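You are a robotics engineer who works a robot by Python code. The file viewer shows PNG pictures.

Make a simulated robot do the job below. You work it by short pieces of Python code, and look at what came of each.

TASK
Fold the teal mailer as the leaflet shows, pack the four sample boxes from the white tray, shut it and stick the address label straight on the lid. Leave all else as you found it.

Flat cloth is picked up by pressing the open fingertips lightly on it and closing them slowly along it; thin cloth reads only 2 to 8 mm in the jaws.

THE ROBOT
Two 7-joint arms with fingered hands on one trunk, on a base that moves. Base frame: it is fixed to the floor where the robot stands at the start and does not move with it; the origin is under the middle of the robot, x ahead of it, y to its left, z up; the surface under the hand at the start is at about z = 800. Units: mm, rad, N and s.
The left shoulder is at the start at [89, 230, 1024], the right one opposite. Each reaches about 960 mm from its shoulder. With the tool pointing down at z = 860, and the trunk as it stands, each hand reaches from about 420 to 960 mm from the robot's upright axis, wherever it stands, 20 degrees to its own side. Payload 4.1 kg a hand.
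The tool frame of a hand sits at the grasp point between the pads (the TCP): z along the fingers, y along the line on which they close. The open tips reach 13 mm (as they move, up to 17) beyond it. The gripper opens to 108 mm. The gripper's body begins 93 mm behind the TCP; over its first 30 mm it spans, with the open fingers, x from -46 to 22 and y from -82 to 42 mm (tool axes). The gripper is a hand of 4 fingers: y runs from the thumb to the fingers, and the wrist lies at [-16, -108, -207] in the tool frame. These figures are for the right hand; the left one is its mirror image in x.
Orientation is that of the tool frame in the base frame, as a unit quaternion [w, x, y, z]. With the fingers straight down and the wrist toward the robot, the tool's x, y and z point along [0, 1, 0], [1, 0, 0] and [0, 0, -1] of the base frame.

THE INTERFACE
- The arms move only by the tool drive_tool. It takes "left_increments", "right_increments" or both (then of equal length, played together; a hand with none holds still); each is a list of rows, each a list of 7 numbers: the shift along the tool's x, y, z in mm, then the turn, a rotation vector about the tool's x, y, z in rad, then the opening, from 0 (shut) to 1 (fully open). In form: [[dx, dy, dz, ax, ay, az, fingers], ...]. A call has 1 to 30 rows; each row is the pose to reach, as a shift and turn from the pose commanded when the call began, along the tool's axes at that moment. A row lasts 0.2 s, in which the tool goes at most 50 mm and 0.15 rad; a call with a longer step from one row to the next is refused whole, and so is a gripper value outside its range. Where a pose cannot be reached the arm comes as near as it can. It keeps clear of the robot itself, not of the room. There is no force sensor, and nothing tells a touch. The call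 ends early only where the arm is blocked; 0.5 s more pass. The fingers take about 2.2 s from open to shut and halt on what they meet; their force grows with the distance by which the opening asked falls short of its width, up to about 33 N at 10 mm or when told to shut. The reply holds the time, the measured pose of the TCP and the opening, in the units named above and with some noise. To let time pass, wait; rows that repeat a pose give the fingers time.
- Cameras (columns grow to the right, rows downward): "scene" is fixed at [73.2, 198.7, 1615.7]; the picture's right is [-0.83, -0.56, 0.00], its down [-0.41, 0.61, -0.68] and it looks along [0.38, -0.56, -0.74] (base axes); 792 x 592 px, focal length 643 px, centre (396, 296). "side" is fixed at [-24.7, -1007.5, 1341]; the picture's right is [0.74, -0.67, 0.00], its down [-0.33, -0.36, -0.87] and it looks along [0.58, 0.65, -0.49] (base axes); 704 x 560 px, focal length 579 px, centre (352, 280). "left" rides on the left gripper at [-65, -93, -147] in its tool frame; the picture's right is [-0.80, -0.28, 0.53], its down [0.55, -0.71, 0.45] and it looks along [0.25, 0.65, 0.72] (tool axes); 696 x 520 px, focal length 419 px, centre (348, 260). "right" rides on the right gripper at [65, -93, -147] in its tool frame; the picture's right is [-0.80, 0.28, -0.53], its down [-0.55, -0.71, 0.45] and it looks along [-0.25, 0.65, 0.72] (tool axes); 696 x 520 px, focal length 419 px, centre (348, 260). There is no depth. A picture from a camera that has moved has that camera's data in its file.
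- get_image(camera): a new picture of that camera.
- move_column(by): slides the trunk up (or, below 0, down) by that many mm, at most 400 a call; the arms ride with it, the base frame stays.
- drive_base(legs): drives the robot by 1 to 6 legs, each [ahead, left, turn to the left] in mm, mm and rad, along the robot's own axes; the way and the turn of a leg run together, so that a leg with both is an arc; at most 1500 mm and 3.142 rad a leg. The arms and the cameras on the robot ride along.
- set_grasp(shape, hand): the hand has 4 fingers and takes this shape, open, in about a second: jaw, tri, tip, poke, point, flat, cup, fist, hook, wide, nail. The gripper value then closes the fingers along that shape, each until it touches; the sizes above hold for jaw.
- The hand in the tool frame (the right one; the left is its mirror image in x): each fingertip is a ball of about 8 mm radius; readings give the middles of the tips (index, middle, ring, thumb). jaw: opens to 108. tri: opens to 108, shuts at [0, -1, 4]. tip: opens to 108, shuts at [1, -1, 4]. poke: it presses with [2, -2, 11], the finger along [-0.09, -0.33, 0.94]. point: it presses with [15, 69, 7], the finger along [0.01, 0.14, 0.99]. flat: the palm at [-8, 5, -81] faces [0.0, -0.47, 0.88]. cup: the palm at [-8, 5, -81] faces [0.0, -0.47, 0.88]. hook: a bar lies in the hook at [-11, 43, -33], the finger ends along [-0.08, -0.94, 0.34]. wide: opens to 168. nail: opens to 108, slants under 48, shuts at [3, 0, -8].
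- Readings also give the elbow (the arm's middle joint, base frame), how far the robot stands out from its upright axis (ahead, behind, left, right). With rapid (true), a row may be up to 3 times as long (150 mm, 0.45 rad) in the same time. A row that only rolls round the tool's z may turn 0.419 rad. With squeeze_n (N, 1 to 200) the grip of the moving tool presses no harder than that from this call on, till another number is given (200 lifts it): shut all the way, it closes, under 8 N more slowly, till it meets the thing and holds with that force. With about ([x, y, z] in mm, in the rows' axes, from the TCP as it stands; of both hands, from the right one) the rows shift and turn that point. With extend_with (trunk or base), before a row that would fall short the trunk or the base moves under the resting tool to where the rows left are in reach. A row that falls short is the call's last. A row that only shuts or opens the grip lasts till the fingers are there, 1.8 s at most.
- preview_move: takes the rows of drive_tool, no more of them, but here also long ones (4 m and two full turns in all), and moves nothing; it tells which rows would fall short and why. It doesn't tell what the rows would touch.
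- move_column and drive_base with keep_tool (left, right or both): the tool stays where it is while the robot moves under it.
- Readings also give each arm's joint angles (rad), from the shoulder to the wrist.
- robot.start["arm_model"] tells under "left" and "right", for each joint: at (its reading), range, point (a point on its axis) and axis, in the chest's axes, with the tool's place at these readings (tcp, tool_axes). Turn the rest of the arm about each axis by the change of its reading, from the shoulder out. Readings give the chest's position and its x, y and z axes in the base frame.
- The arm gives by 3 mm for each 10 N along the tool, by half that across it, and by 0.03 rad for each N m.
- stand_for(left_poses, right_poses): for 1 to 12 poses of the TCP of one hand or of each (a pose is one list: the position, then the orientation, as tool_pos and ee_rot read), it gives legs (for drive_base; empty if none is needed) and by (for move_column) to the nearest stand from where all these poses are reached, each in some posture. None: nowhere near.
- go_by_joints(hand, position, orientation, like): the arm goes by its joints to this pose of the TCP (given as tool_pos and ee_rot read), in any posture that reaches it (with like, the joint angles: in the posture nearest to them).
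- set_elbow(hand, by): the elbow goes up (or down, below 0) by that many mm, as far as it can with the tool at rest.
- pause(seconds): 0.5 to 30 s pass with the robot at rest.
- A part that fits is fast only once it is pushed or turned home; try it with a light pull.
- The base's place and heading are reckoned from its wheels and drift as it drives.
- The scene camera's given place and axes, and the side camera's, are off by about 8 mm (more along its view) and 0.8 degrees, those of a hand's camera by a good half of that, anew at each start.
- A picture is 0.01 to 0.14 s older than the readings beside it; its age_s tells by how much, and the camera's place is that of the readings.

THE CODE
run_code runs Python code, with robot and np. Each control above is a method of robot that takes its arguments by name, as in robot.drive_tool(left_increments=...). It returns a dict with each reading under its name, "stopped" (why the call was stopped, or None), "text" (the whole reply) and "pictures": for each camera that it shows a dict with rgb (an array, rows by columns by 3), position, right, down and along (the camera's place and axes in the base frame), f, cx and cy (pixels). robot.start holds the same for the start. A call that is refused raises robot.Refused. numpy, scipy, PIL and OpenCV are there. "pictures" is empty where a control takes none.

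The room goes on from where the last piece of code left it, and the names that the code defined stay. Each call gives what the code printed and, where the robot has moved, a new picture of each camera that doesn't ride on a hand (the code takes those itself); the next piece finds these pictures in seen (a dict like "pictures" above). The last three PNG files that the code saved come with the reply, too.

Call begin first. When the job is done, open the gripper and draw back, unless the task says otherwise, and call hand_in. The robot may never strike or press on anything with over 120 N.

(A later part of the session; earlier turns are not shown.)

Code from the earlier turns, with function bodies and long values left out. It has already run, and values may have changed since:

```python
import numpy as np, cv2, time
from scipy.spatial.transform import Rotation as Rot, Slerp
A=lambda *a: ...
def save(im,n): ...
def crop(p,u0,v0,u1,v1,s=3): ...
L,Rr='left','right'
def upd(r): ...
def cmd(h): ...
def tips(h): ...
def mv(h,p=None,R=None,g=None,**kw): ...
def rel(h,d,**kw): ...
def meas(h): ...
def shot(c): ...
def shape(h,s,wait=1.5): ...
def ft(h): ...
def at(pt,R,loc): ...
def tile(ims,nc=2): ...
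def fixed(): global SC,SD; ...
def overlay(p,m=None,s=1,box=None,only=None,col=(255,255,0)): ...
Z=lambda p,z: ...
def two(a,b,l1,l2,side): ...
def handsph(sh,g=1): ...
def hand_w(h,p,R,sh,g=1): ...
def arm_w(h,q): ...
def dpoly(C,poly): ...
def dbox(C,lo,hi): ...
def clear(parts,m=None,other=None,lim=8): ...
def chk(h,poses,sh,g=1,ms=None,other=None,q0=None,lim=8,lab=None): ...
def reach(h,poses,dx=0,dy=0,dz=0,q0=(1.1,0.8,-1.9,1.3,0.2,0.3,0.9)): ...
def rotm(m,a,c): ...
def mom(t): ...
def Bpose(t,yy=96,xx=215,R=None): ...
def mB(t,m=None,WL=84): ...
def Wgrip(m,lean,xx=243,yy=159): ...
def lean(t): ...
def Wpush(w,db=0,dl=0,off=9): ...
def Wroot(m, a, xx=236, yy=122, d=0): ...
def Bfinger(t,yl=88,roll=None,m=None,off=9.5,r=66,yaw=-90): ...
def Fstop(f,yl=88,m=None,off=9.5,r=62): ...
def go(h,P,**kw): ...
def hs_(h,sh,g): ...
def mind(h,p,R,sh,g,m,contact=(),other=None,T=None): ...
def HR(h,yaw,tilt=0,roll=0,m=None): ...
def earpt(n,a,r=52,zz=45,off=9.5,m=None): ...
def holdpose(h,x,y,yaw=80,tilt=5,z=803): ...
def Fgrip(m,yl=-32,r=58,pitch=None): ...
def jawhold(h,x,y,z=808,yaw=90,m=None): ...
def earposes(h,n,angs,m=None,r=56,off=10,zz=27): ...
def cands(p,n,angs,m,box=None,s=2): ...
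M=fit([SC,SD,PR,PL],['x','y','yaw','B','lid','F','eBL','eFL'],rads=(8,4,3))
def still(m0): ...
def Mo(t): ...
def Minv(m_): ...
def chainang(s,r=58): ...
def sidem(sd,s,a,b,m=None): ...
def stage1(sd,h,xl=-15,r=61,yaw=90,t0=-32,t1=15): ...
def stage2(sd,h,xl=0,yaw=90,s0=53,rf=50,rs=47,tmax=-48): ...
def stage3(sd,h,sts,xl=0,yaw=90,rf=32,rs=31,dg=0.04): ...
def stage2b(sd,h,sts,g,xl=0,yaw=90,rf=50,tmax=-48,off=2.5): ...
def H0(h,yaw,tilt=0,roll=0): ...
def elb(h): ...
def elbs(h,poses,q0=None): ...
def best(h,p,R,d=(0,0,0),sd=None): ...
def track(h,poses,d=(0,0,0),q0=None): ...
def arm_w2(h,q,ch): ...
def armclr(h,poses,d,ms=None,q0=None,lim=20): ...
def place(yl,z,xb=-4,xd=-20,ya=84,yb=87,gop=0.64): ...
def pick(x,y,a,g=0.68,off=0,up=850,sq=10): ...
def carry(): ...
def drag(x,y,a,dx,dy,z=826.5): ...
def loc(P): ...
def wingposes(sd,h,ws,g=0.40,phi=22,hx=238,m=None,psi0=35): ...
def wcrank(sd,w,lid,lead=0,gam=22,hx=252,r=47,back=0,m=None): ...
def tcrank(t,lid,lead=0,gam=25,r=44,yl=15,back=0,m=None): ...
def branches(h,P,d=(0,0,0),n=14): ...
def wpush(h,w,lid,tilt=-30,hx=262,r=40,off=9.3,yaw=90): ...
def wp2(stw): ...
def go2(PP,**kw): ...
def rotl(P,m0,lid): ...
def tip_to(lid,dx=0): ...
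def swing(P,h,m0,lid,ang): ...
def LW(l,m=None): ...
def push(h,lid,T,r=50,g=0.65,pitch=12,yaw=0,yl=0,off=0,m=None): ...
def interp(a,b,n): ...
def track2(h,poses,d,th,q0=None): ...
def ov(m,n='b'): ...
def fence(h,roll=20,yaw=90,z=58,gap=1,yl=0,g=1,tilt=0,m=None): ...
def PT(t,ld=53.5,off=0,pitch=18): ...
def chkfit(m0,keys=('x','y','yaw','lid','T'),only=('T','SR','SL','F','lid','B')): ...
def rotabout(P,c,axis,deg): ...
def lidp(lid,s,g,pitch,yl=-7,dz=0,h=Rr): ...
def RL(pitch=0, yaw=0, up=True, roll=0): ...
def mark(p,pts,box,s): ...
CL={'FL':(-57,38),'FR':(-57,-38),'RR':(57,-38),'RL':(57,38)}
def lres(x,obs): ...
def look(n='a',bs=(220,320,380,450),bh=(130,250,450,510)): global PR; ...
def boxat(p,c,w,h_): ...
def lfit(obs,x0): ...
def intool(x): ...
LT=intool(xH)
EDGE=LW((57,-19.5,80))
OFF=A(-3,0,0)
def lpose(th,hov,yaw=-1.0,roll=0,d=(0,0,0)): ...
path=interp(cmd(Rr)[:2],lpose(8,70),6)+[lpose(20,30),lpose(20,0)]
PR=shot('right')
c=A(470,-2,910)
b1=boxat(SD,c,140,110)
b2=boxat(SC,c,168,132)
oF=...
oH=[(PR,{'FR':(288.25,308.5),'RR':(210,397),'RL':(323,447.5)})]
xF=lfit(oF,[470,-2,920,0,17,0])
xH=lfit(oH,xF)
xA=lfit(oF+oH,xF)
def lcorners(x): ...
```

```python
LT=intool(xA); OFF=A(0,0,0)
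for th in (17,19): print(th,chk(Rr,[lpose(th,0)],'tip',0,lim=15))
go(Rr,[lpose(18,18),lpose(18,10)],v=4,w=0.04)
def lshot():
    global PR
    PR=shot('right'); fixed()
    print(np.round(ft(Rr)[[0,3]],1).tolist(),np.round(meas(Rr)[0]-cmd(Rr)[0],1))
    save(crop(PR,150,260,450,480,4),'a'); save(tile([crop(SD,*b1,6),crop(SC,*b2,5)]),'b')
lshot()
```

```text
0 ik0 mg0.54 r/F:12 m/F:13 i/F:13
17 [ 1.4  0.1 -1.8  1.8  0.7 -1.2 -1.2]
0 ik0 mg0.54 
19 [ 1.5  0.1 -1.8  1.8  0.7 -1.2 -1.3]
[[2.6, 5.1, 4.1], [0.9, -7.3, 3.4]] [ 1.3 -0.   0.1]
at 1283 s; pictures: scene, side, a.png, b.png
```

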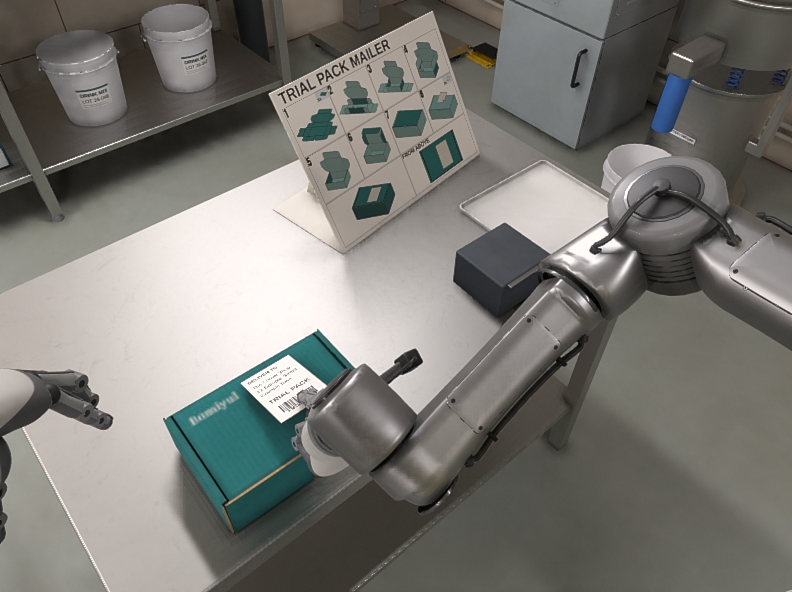

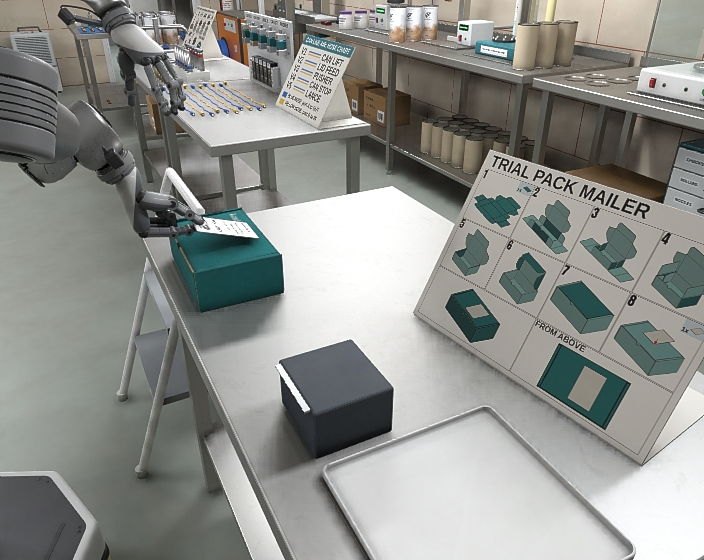

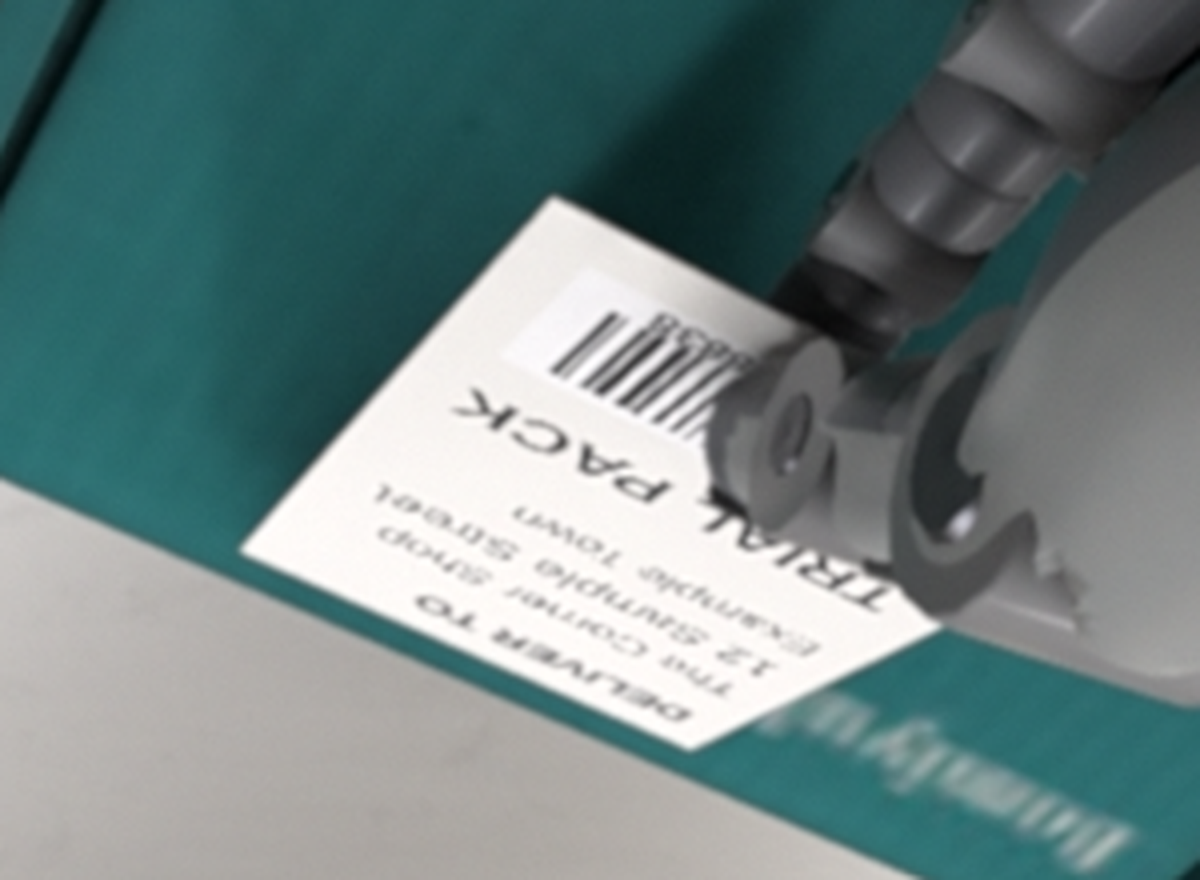

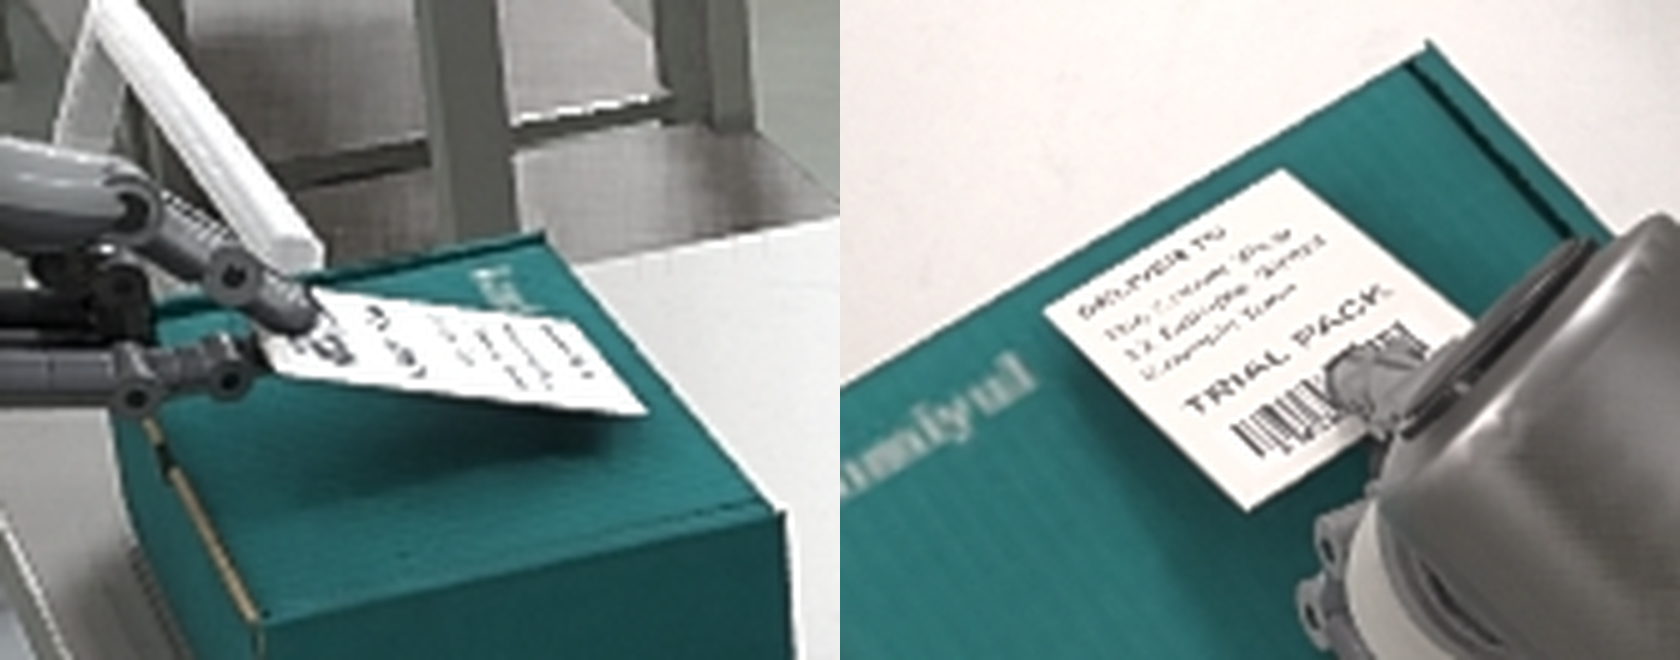

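```python
oF=[(SD,{'FR':(197,230.8),'RR':(259.2,238.2),'RL':(247,222.5)}),(SC,{'RL':(240.2,383.2),'RR':(288.8,354.2),'FL':(281.8,423.6)})]
oH=[(PR,{'FR':(288.25,308.5),'RR':(210,397.3),'RL':(323.2,447.7)})]
xF=lfit(oF,[470,-2,910,0,17,0]); xH=lfit(oH,xF); xA=lfit(oF+oH,xF)
print({n:np.round(loc(v),1).tolist() for n,v in lcorners(xA).items()})
shape(L,'poke')
print(np.round(ft(L),1).tolist())
RK=HR(L,80,0,0)
ti=ft(L)[0].copy()
Pk=(at(EDGE+A(-7,0,2.3+8),RK,ti),RK,None); print(np.round(Pk[0],1))
up=(Pk[0]+A(10,0,50),RK,None)
print(track(L,interp(cmd(L)[:2],up,5)+[Pk]))
oth=hand_w(Rr,*lpose(18,0)[:2],'tip',0)
try: print(chk(L,interp(cmd(L)[:2],up,3)+[Pk],'poke',1,other=oth,lim=25))
except Exception as e: print(e)
```

```text
label [473.1  -4.  908.   -0.6  18.    0.5] res 0.8
label [472.3  -3.3 909.4  -1.2  18.4   0.1] res 0.0
label [473.1  -3.2 908.5  -1.1  18.2   0.2] res 1.2
{'FL': [-50.6, 17.6, 126.4], 'FR': [-50.8, -58.4, 126.2], 'RR': [57.5, -58.5, 90.5], 'RL': [57.6, 17.5, 90.7]}
[[-1.4, 1.0, 3.9], [9.8, -3.9, -49.3], [27.7, -8.0, -59.9], [-6.1, -3.6, -43.1]]
[520.9  -2.  894.2]
(['0.47', '0.43', '0.44', '0.51', '0.62', '0.65'], array([ 1.1,  1.1, -1.6,  1.5, -1.1,  0.5,  2.4]))
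0 ik0 mg0.43 
1 ik0 mg0.45 
2 ik0 mg0.61 
3 ik0 mg0.64 i/lid:3 i/B:19
[ 1.1  1.1 -1.6  1.5 -1.1  0.5  2.4]
at 1286 s; pictures: scene, side
```

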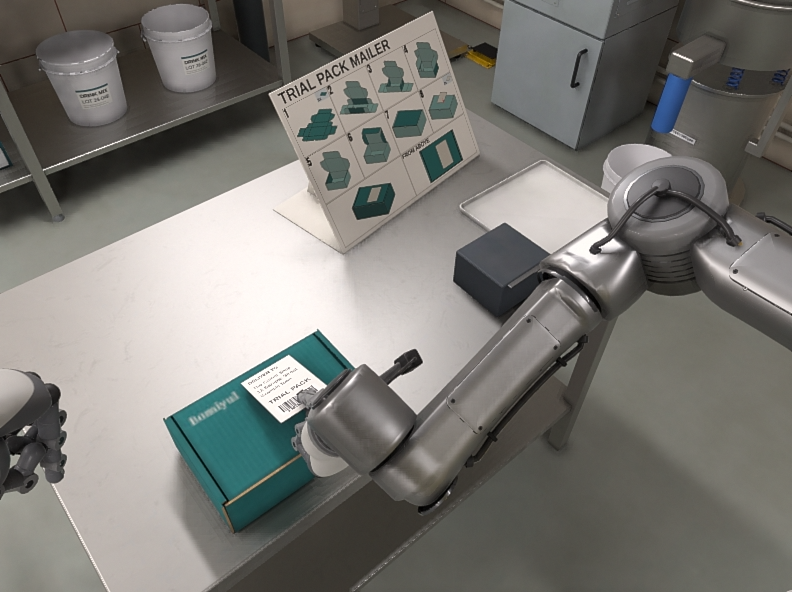

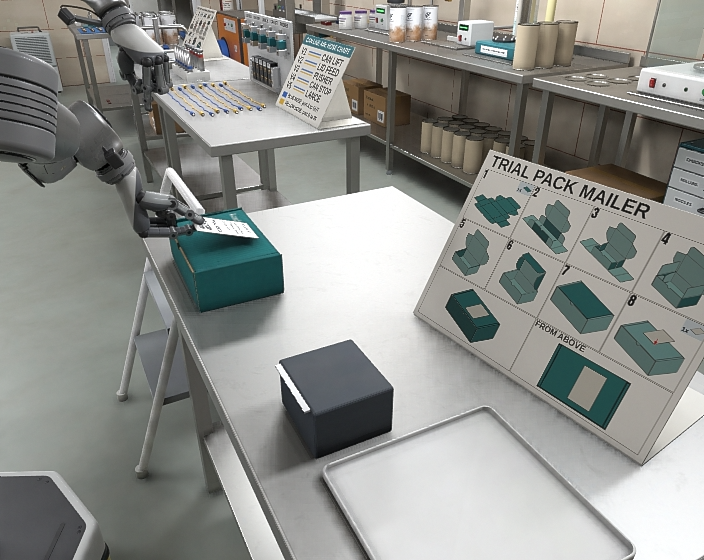

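```python
go(L,[(A(520,200,1040),RK,None),up],v=25)
go(Rr,[lpose(18,3,d=(0,0.7,0))],v=3); go(Rr,[lpose(18,-1.5,d=(0,0.7,0))],v=1.5)
lshot(); PL=shot('left'); save(crop(PL,200,150,696,520,2.5),'c')
```

```text
[[1.3, 4.4, 2.7], [1.3, -8.4, 2.8]] [0.7 0.4 0.1]
at 1293 s; pictures: scene, side, a.png, b.png, c.png
```

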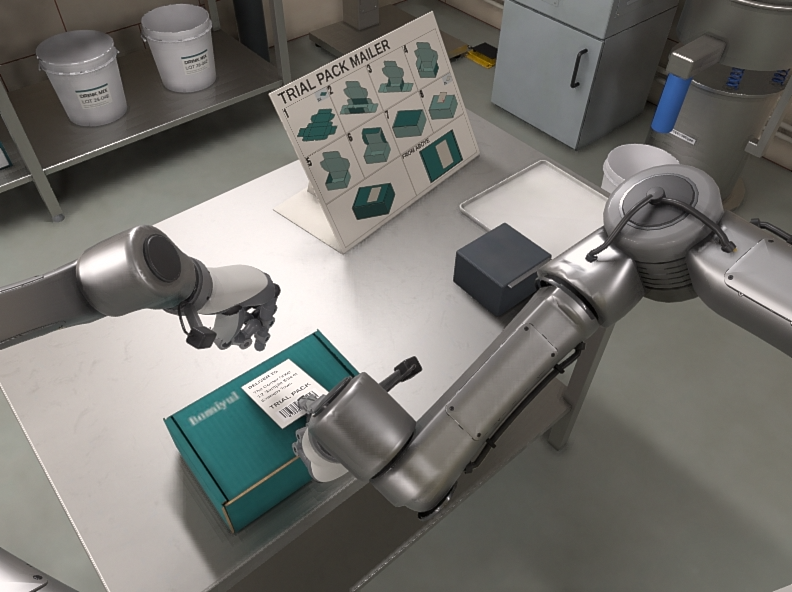

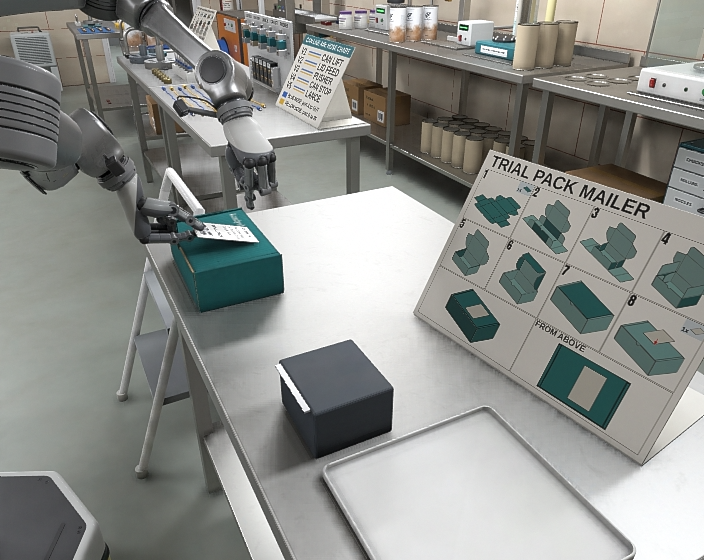

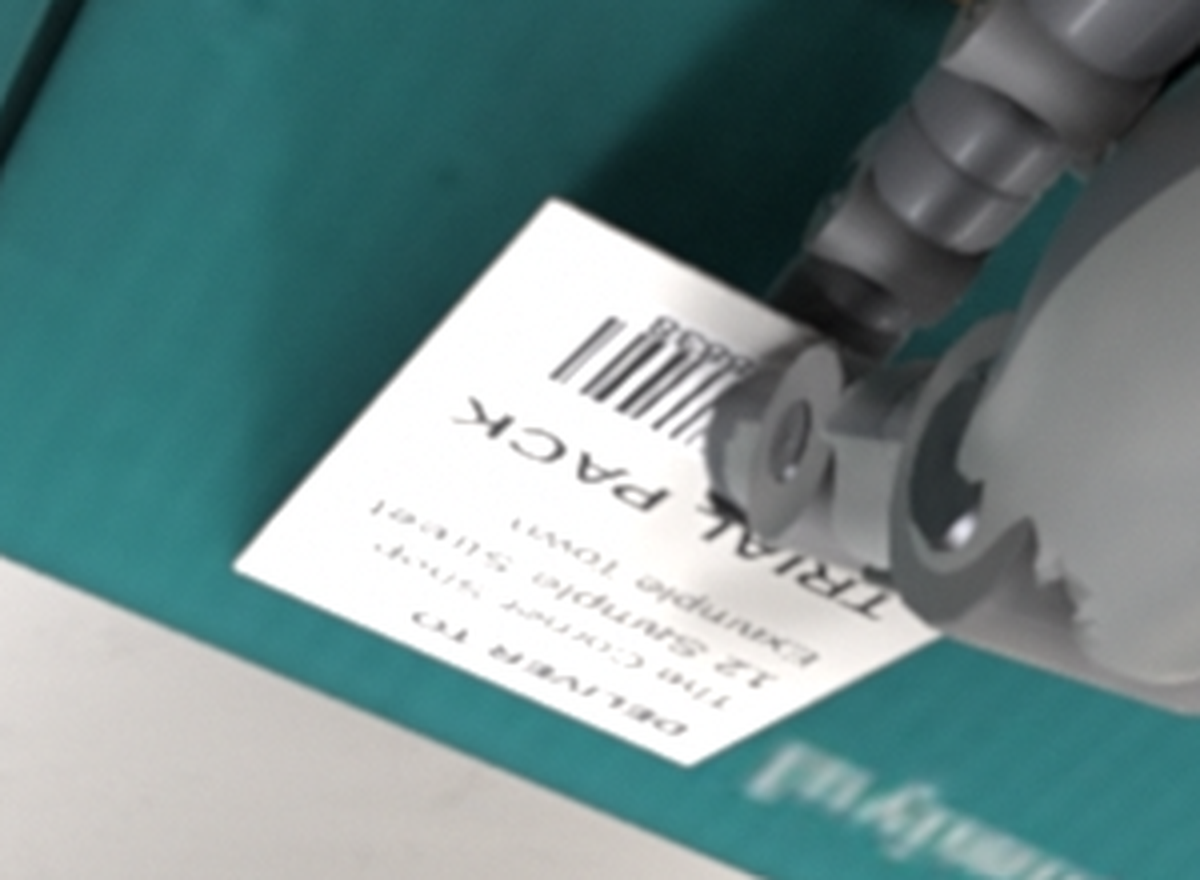

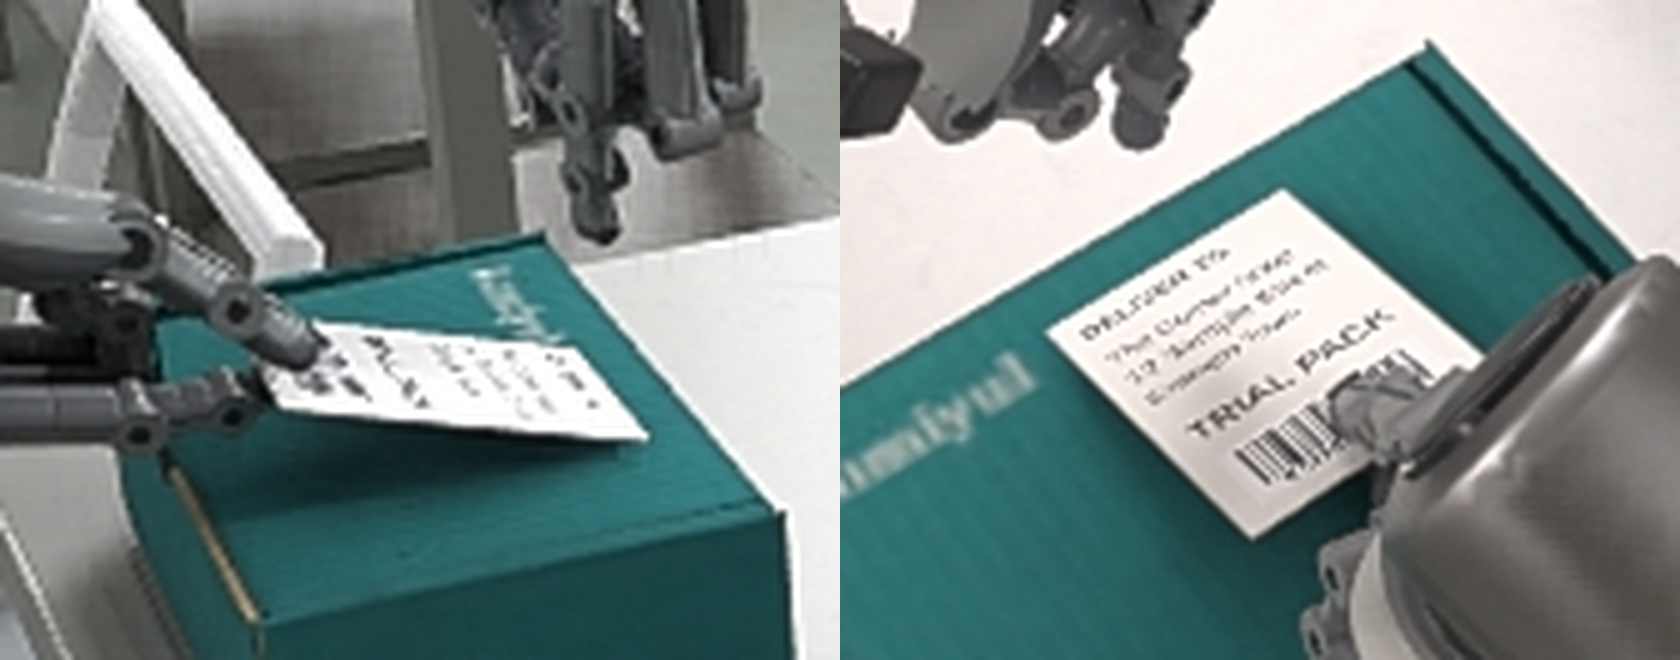

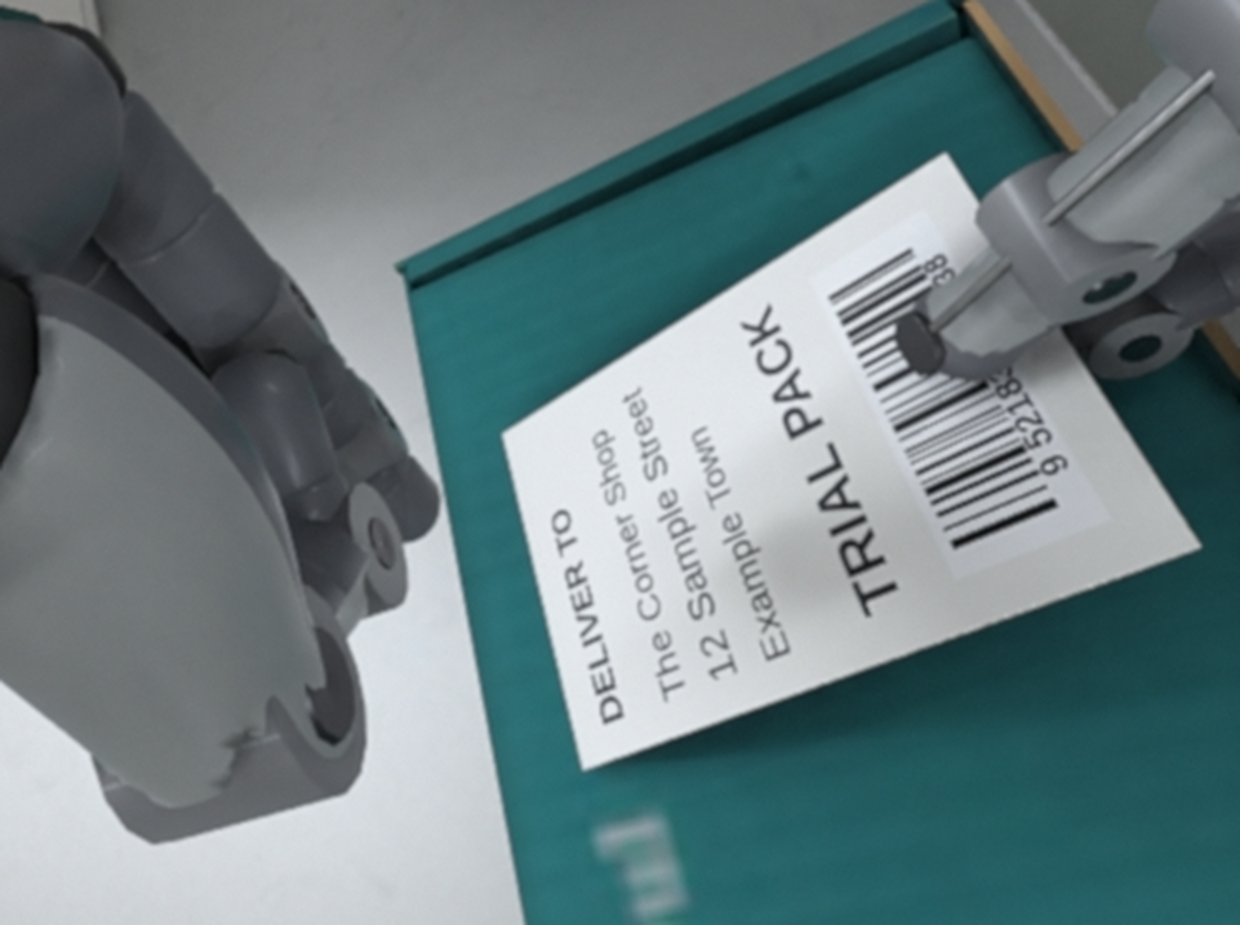

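```python
oL=[(PL,{'RR':(400.4,324),'RL':(433.2,458.4),'FR':(578.8,210.4),'FL':(681.2,368.8)})]
xL=lfit(oL,xA); print({n:np.round(v,1).tolist() for n,v in lcorners(xL).items()})
Rm=Rot.from_euler('ZYX',xL[3:],degrees=True).as_matrix()
tgt=xL[:3]+Rm@A(57-7,0,8); print(np.round(tgt,1))
go(L,[(at(tgt+A(0,0,20),RK,ti),RK,None)],v=10)
go(L,[(at(tgt+A(0,0,6),RK,ti),RK,None)],v=3)
print(np.round(tips(L)[0],1),np.round(meas(L)[0]-cmd(L)[0],1))
PL=shot('left'); PR=shot('right'); fixed()
save(tile([crop(PL,300,250,540,470,3),crop(PR,150,300,390,520,3)]),'a')
```

```text
label [472.3  -2.8 896.8  -1.1  17.4  -0.4] res 0.3
{'FL': [418.6, 36.2, 913.6], 'FR': [417.3, -39.7, 914.1], 'RR': [526.1, -41.8, 880.0], 'RL': [527.3, 34.2, 879.5]}
[522.4  -3.6 889.5]
[521.7  -3.7 895.7] [-0.7 -0.1  0.2]
at 1295 s; pictures: scene, side, a.png
```

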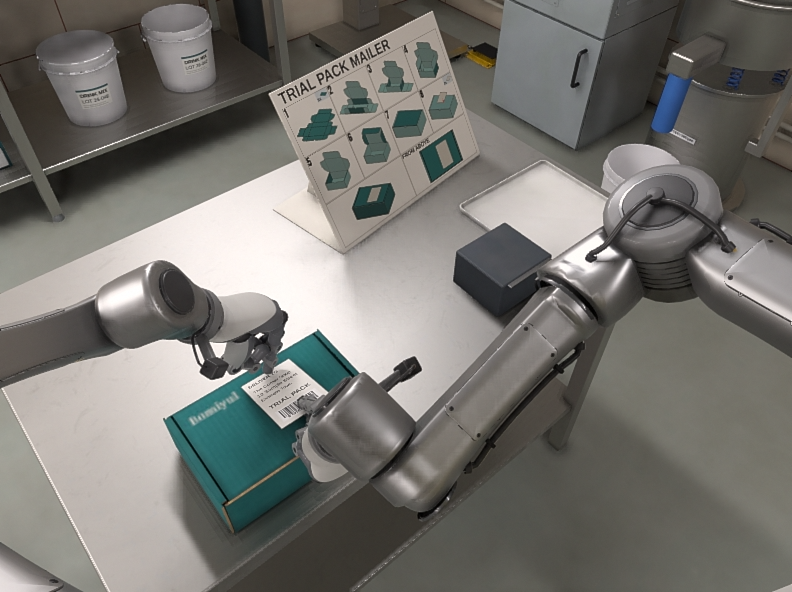

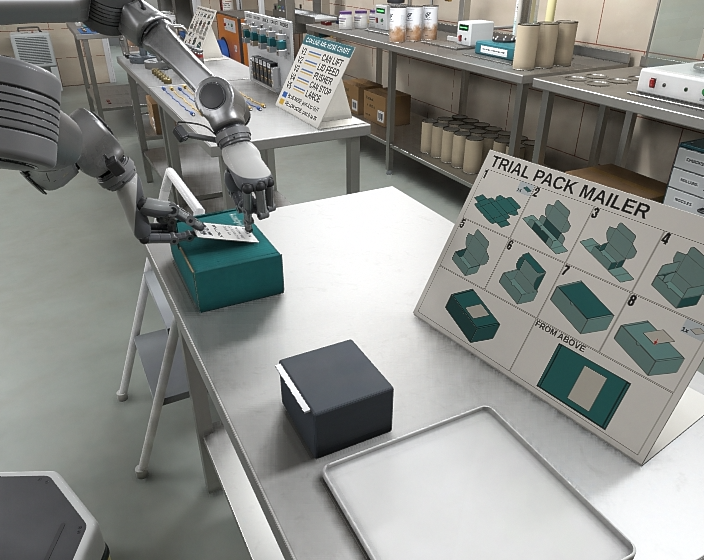

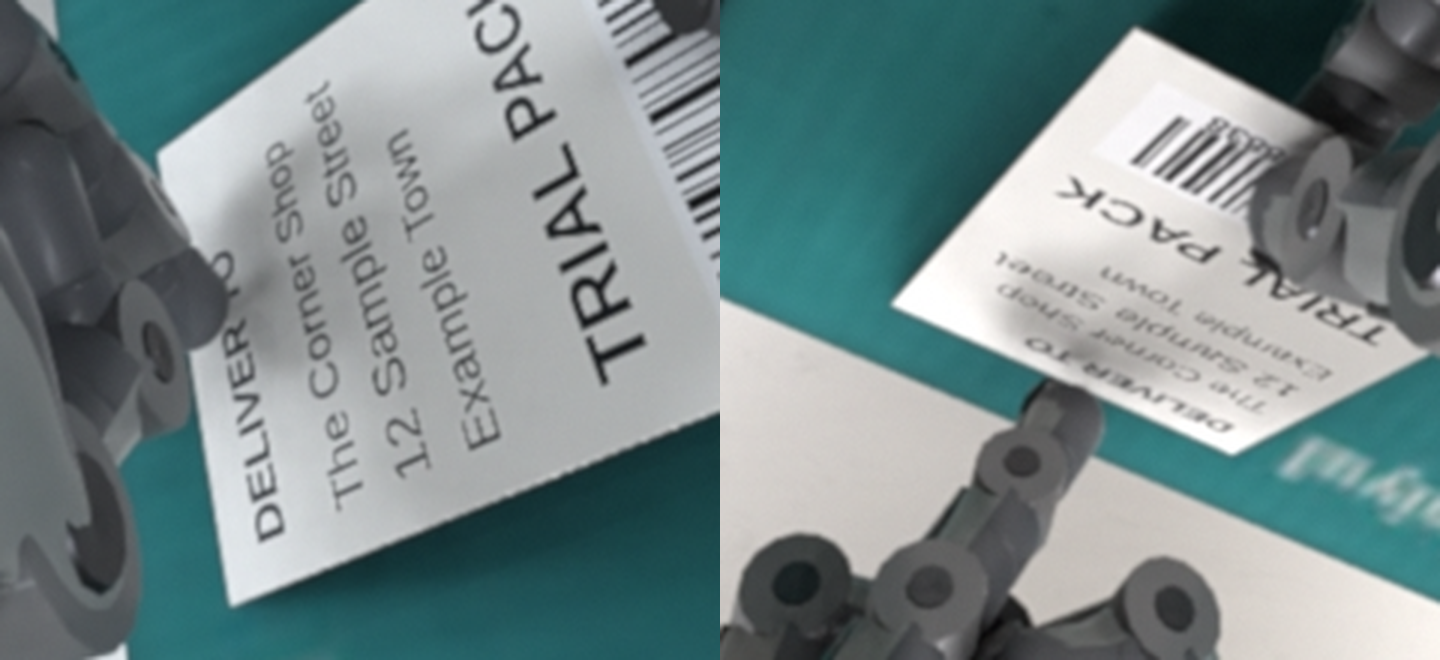

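```python
for dz in (1.5,0,-1.2,-2.2):
    go(L,[(at(tgt+A(-1.5,0,dz),RK,ti),RK,None)],v=2)
    print(dz,np.round(tips(L)[0],1),np.round(meas(L)[0]-cmd(L)[0],1),np.round(ft(L)[0],1))
def two(n='a'):
    global PL,PR
    PL=shot('left'); PR=shot('right'); fixed()
    save(tile([crop(PL,330,180,696,500,2.4),crop(PR,130,200,476,520,2.4)]),n); save(tile([crop(SD,*b1,6),crop(SC,*b2,5)]),'b')
two()
```

```text
1.5 [518.9  -4.  894.6] [-1.2 -1.2  2.2] [-2.1  0.   2.5]
0 [519.2  -3.5 892.7] [-0.8 -0.7  2.4] [-2.2  0.   3.1]
-1.2 [519.7  -3.4 893.1] [-0.9 -0.4  3.7] [-1.6  0.3  2.8]
-2.2 [517.9  -4.1 892.8] [-0.7 -0.8  4.6] [-3.7  0.3  3. ]
at 1299 s; pictures: scene, side, a.png, b.png
```

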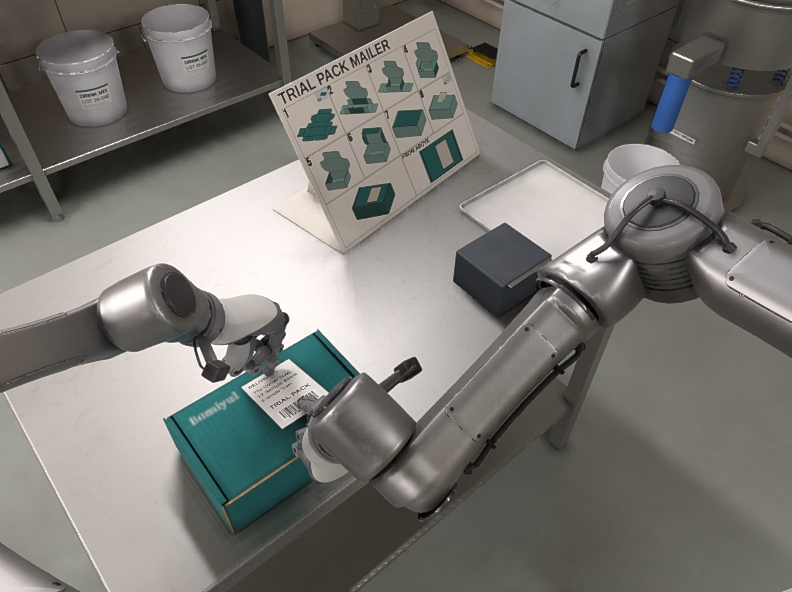

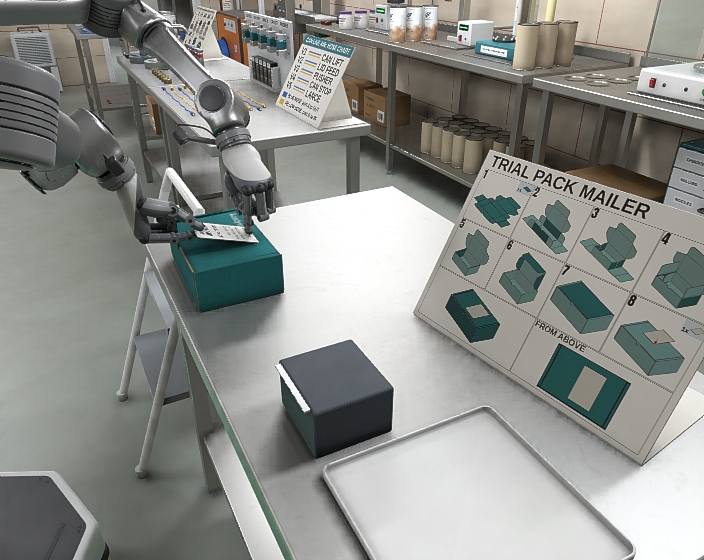

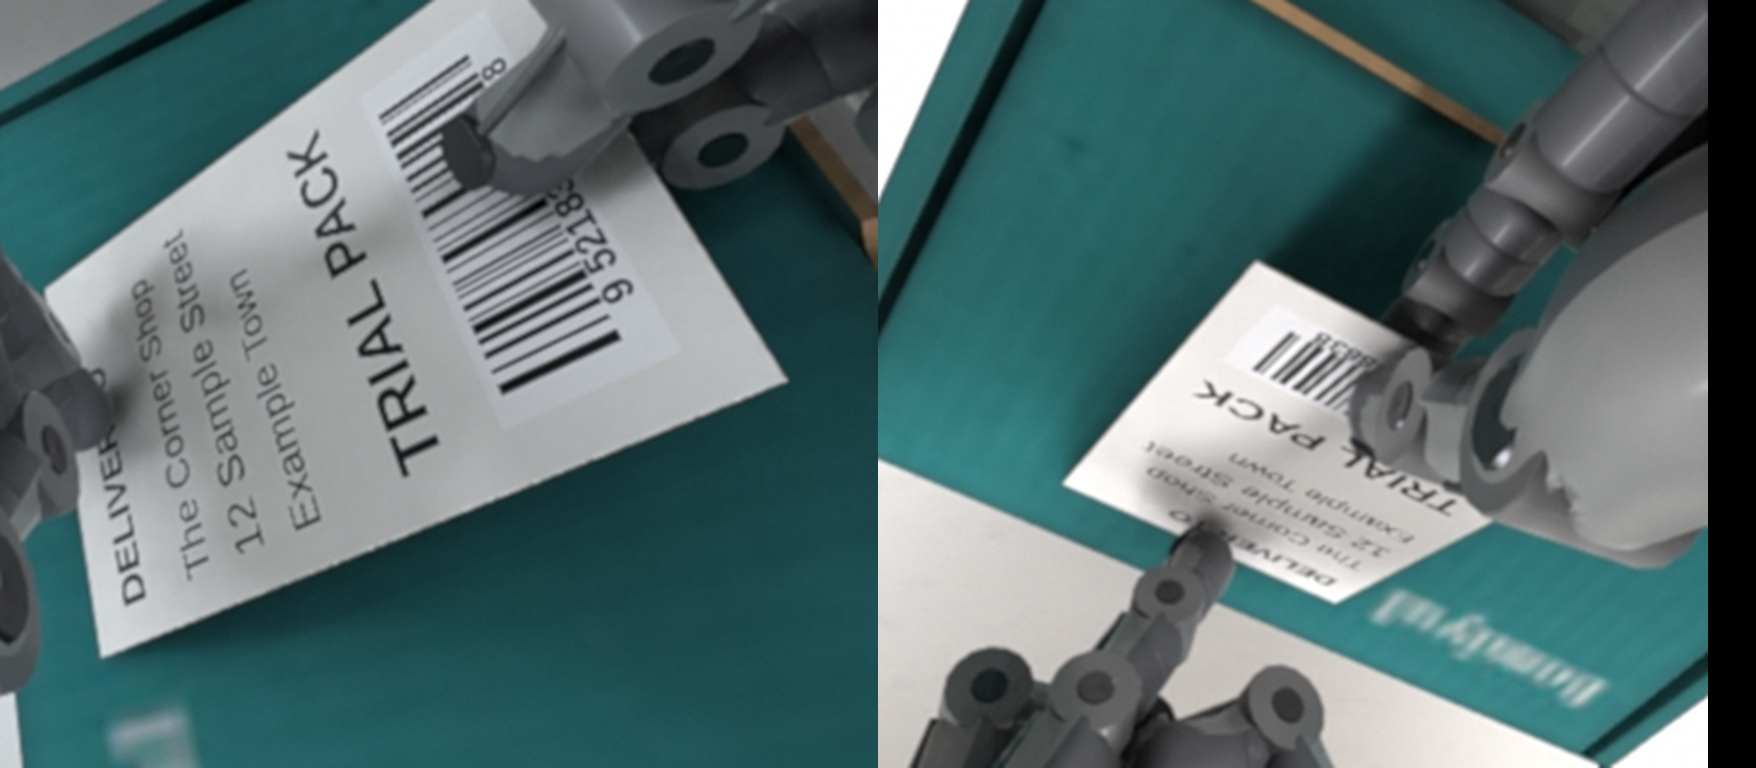

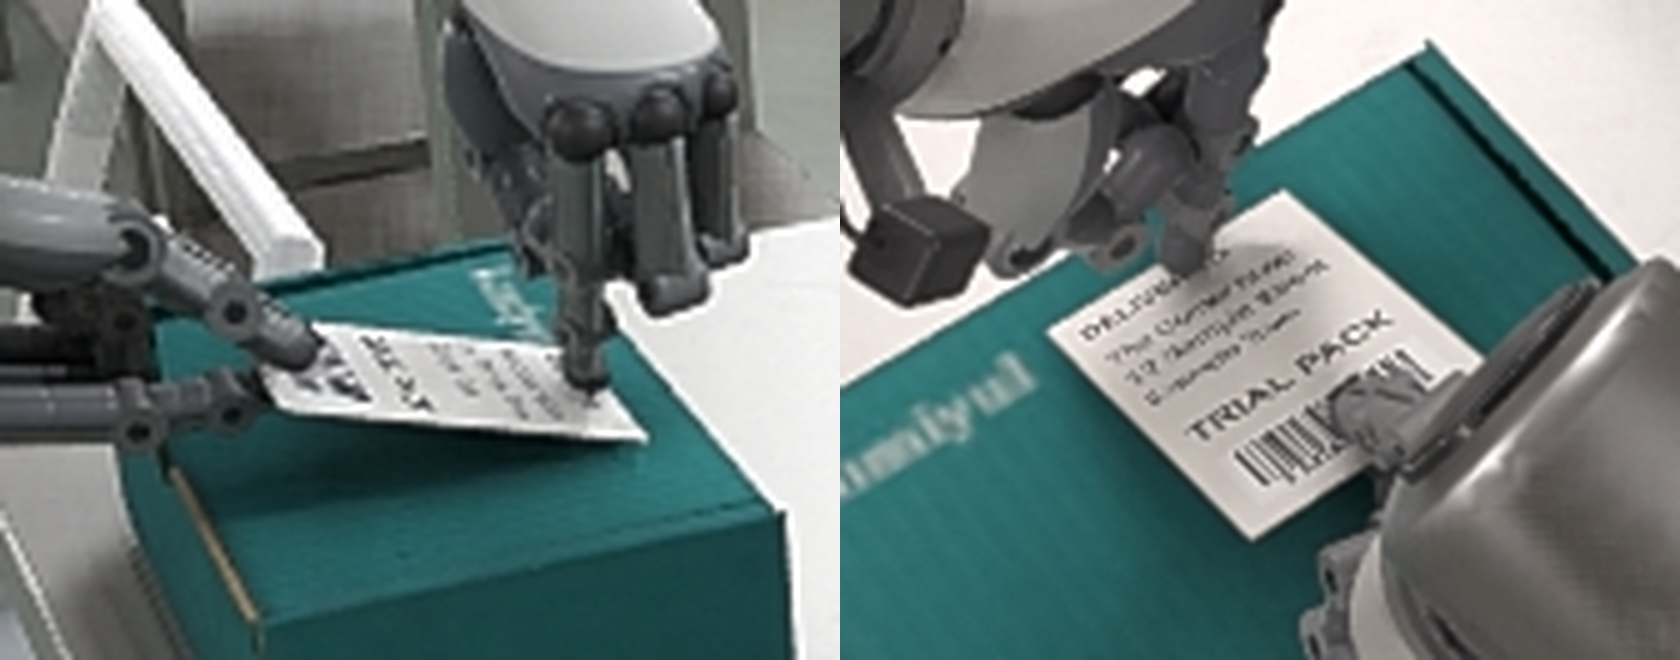

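```python
rel(L,(0,0,0.5),v=1)
mv(Rr,g=0.07); upd(robot.pause(seconds=1))
print(np.round(ft(Rr)[[0,3]],1).tolist(),np.round(tips(L)[0],1),np.round(meas(L)[0]-cmd(L)[0],1))
two('c')
rel(Rr,(-12,0,-1.5),v=2); rel(Rr,(-16,0,0),v=3)
print(np.round(tips(L)[0],1),np.round(meas(L)[0]-cmd(L)[0],1))
two()
```

```text
[[2.3, 7.0, 3.6], [1.0, -11.9, 2.4]] [519.7  -4.2 892.1] [-0.4 -0.9  4.2]
[519.6  -7.1 889.8] [-1.3 -1.5  1.6]
at 1305 s; pictures: scene, side, c.png, a.png, b.png
```

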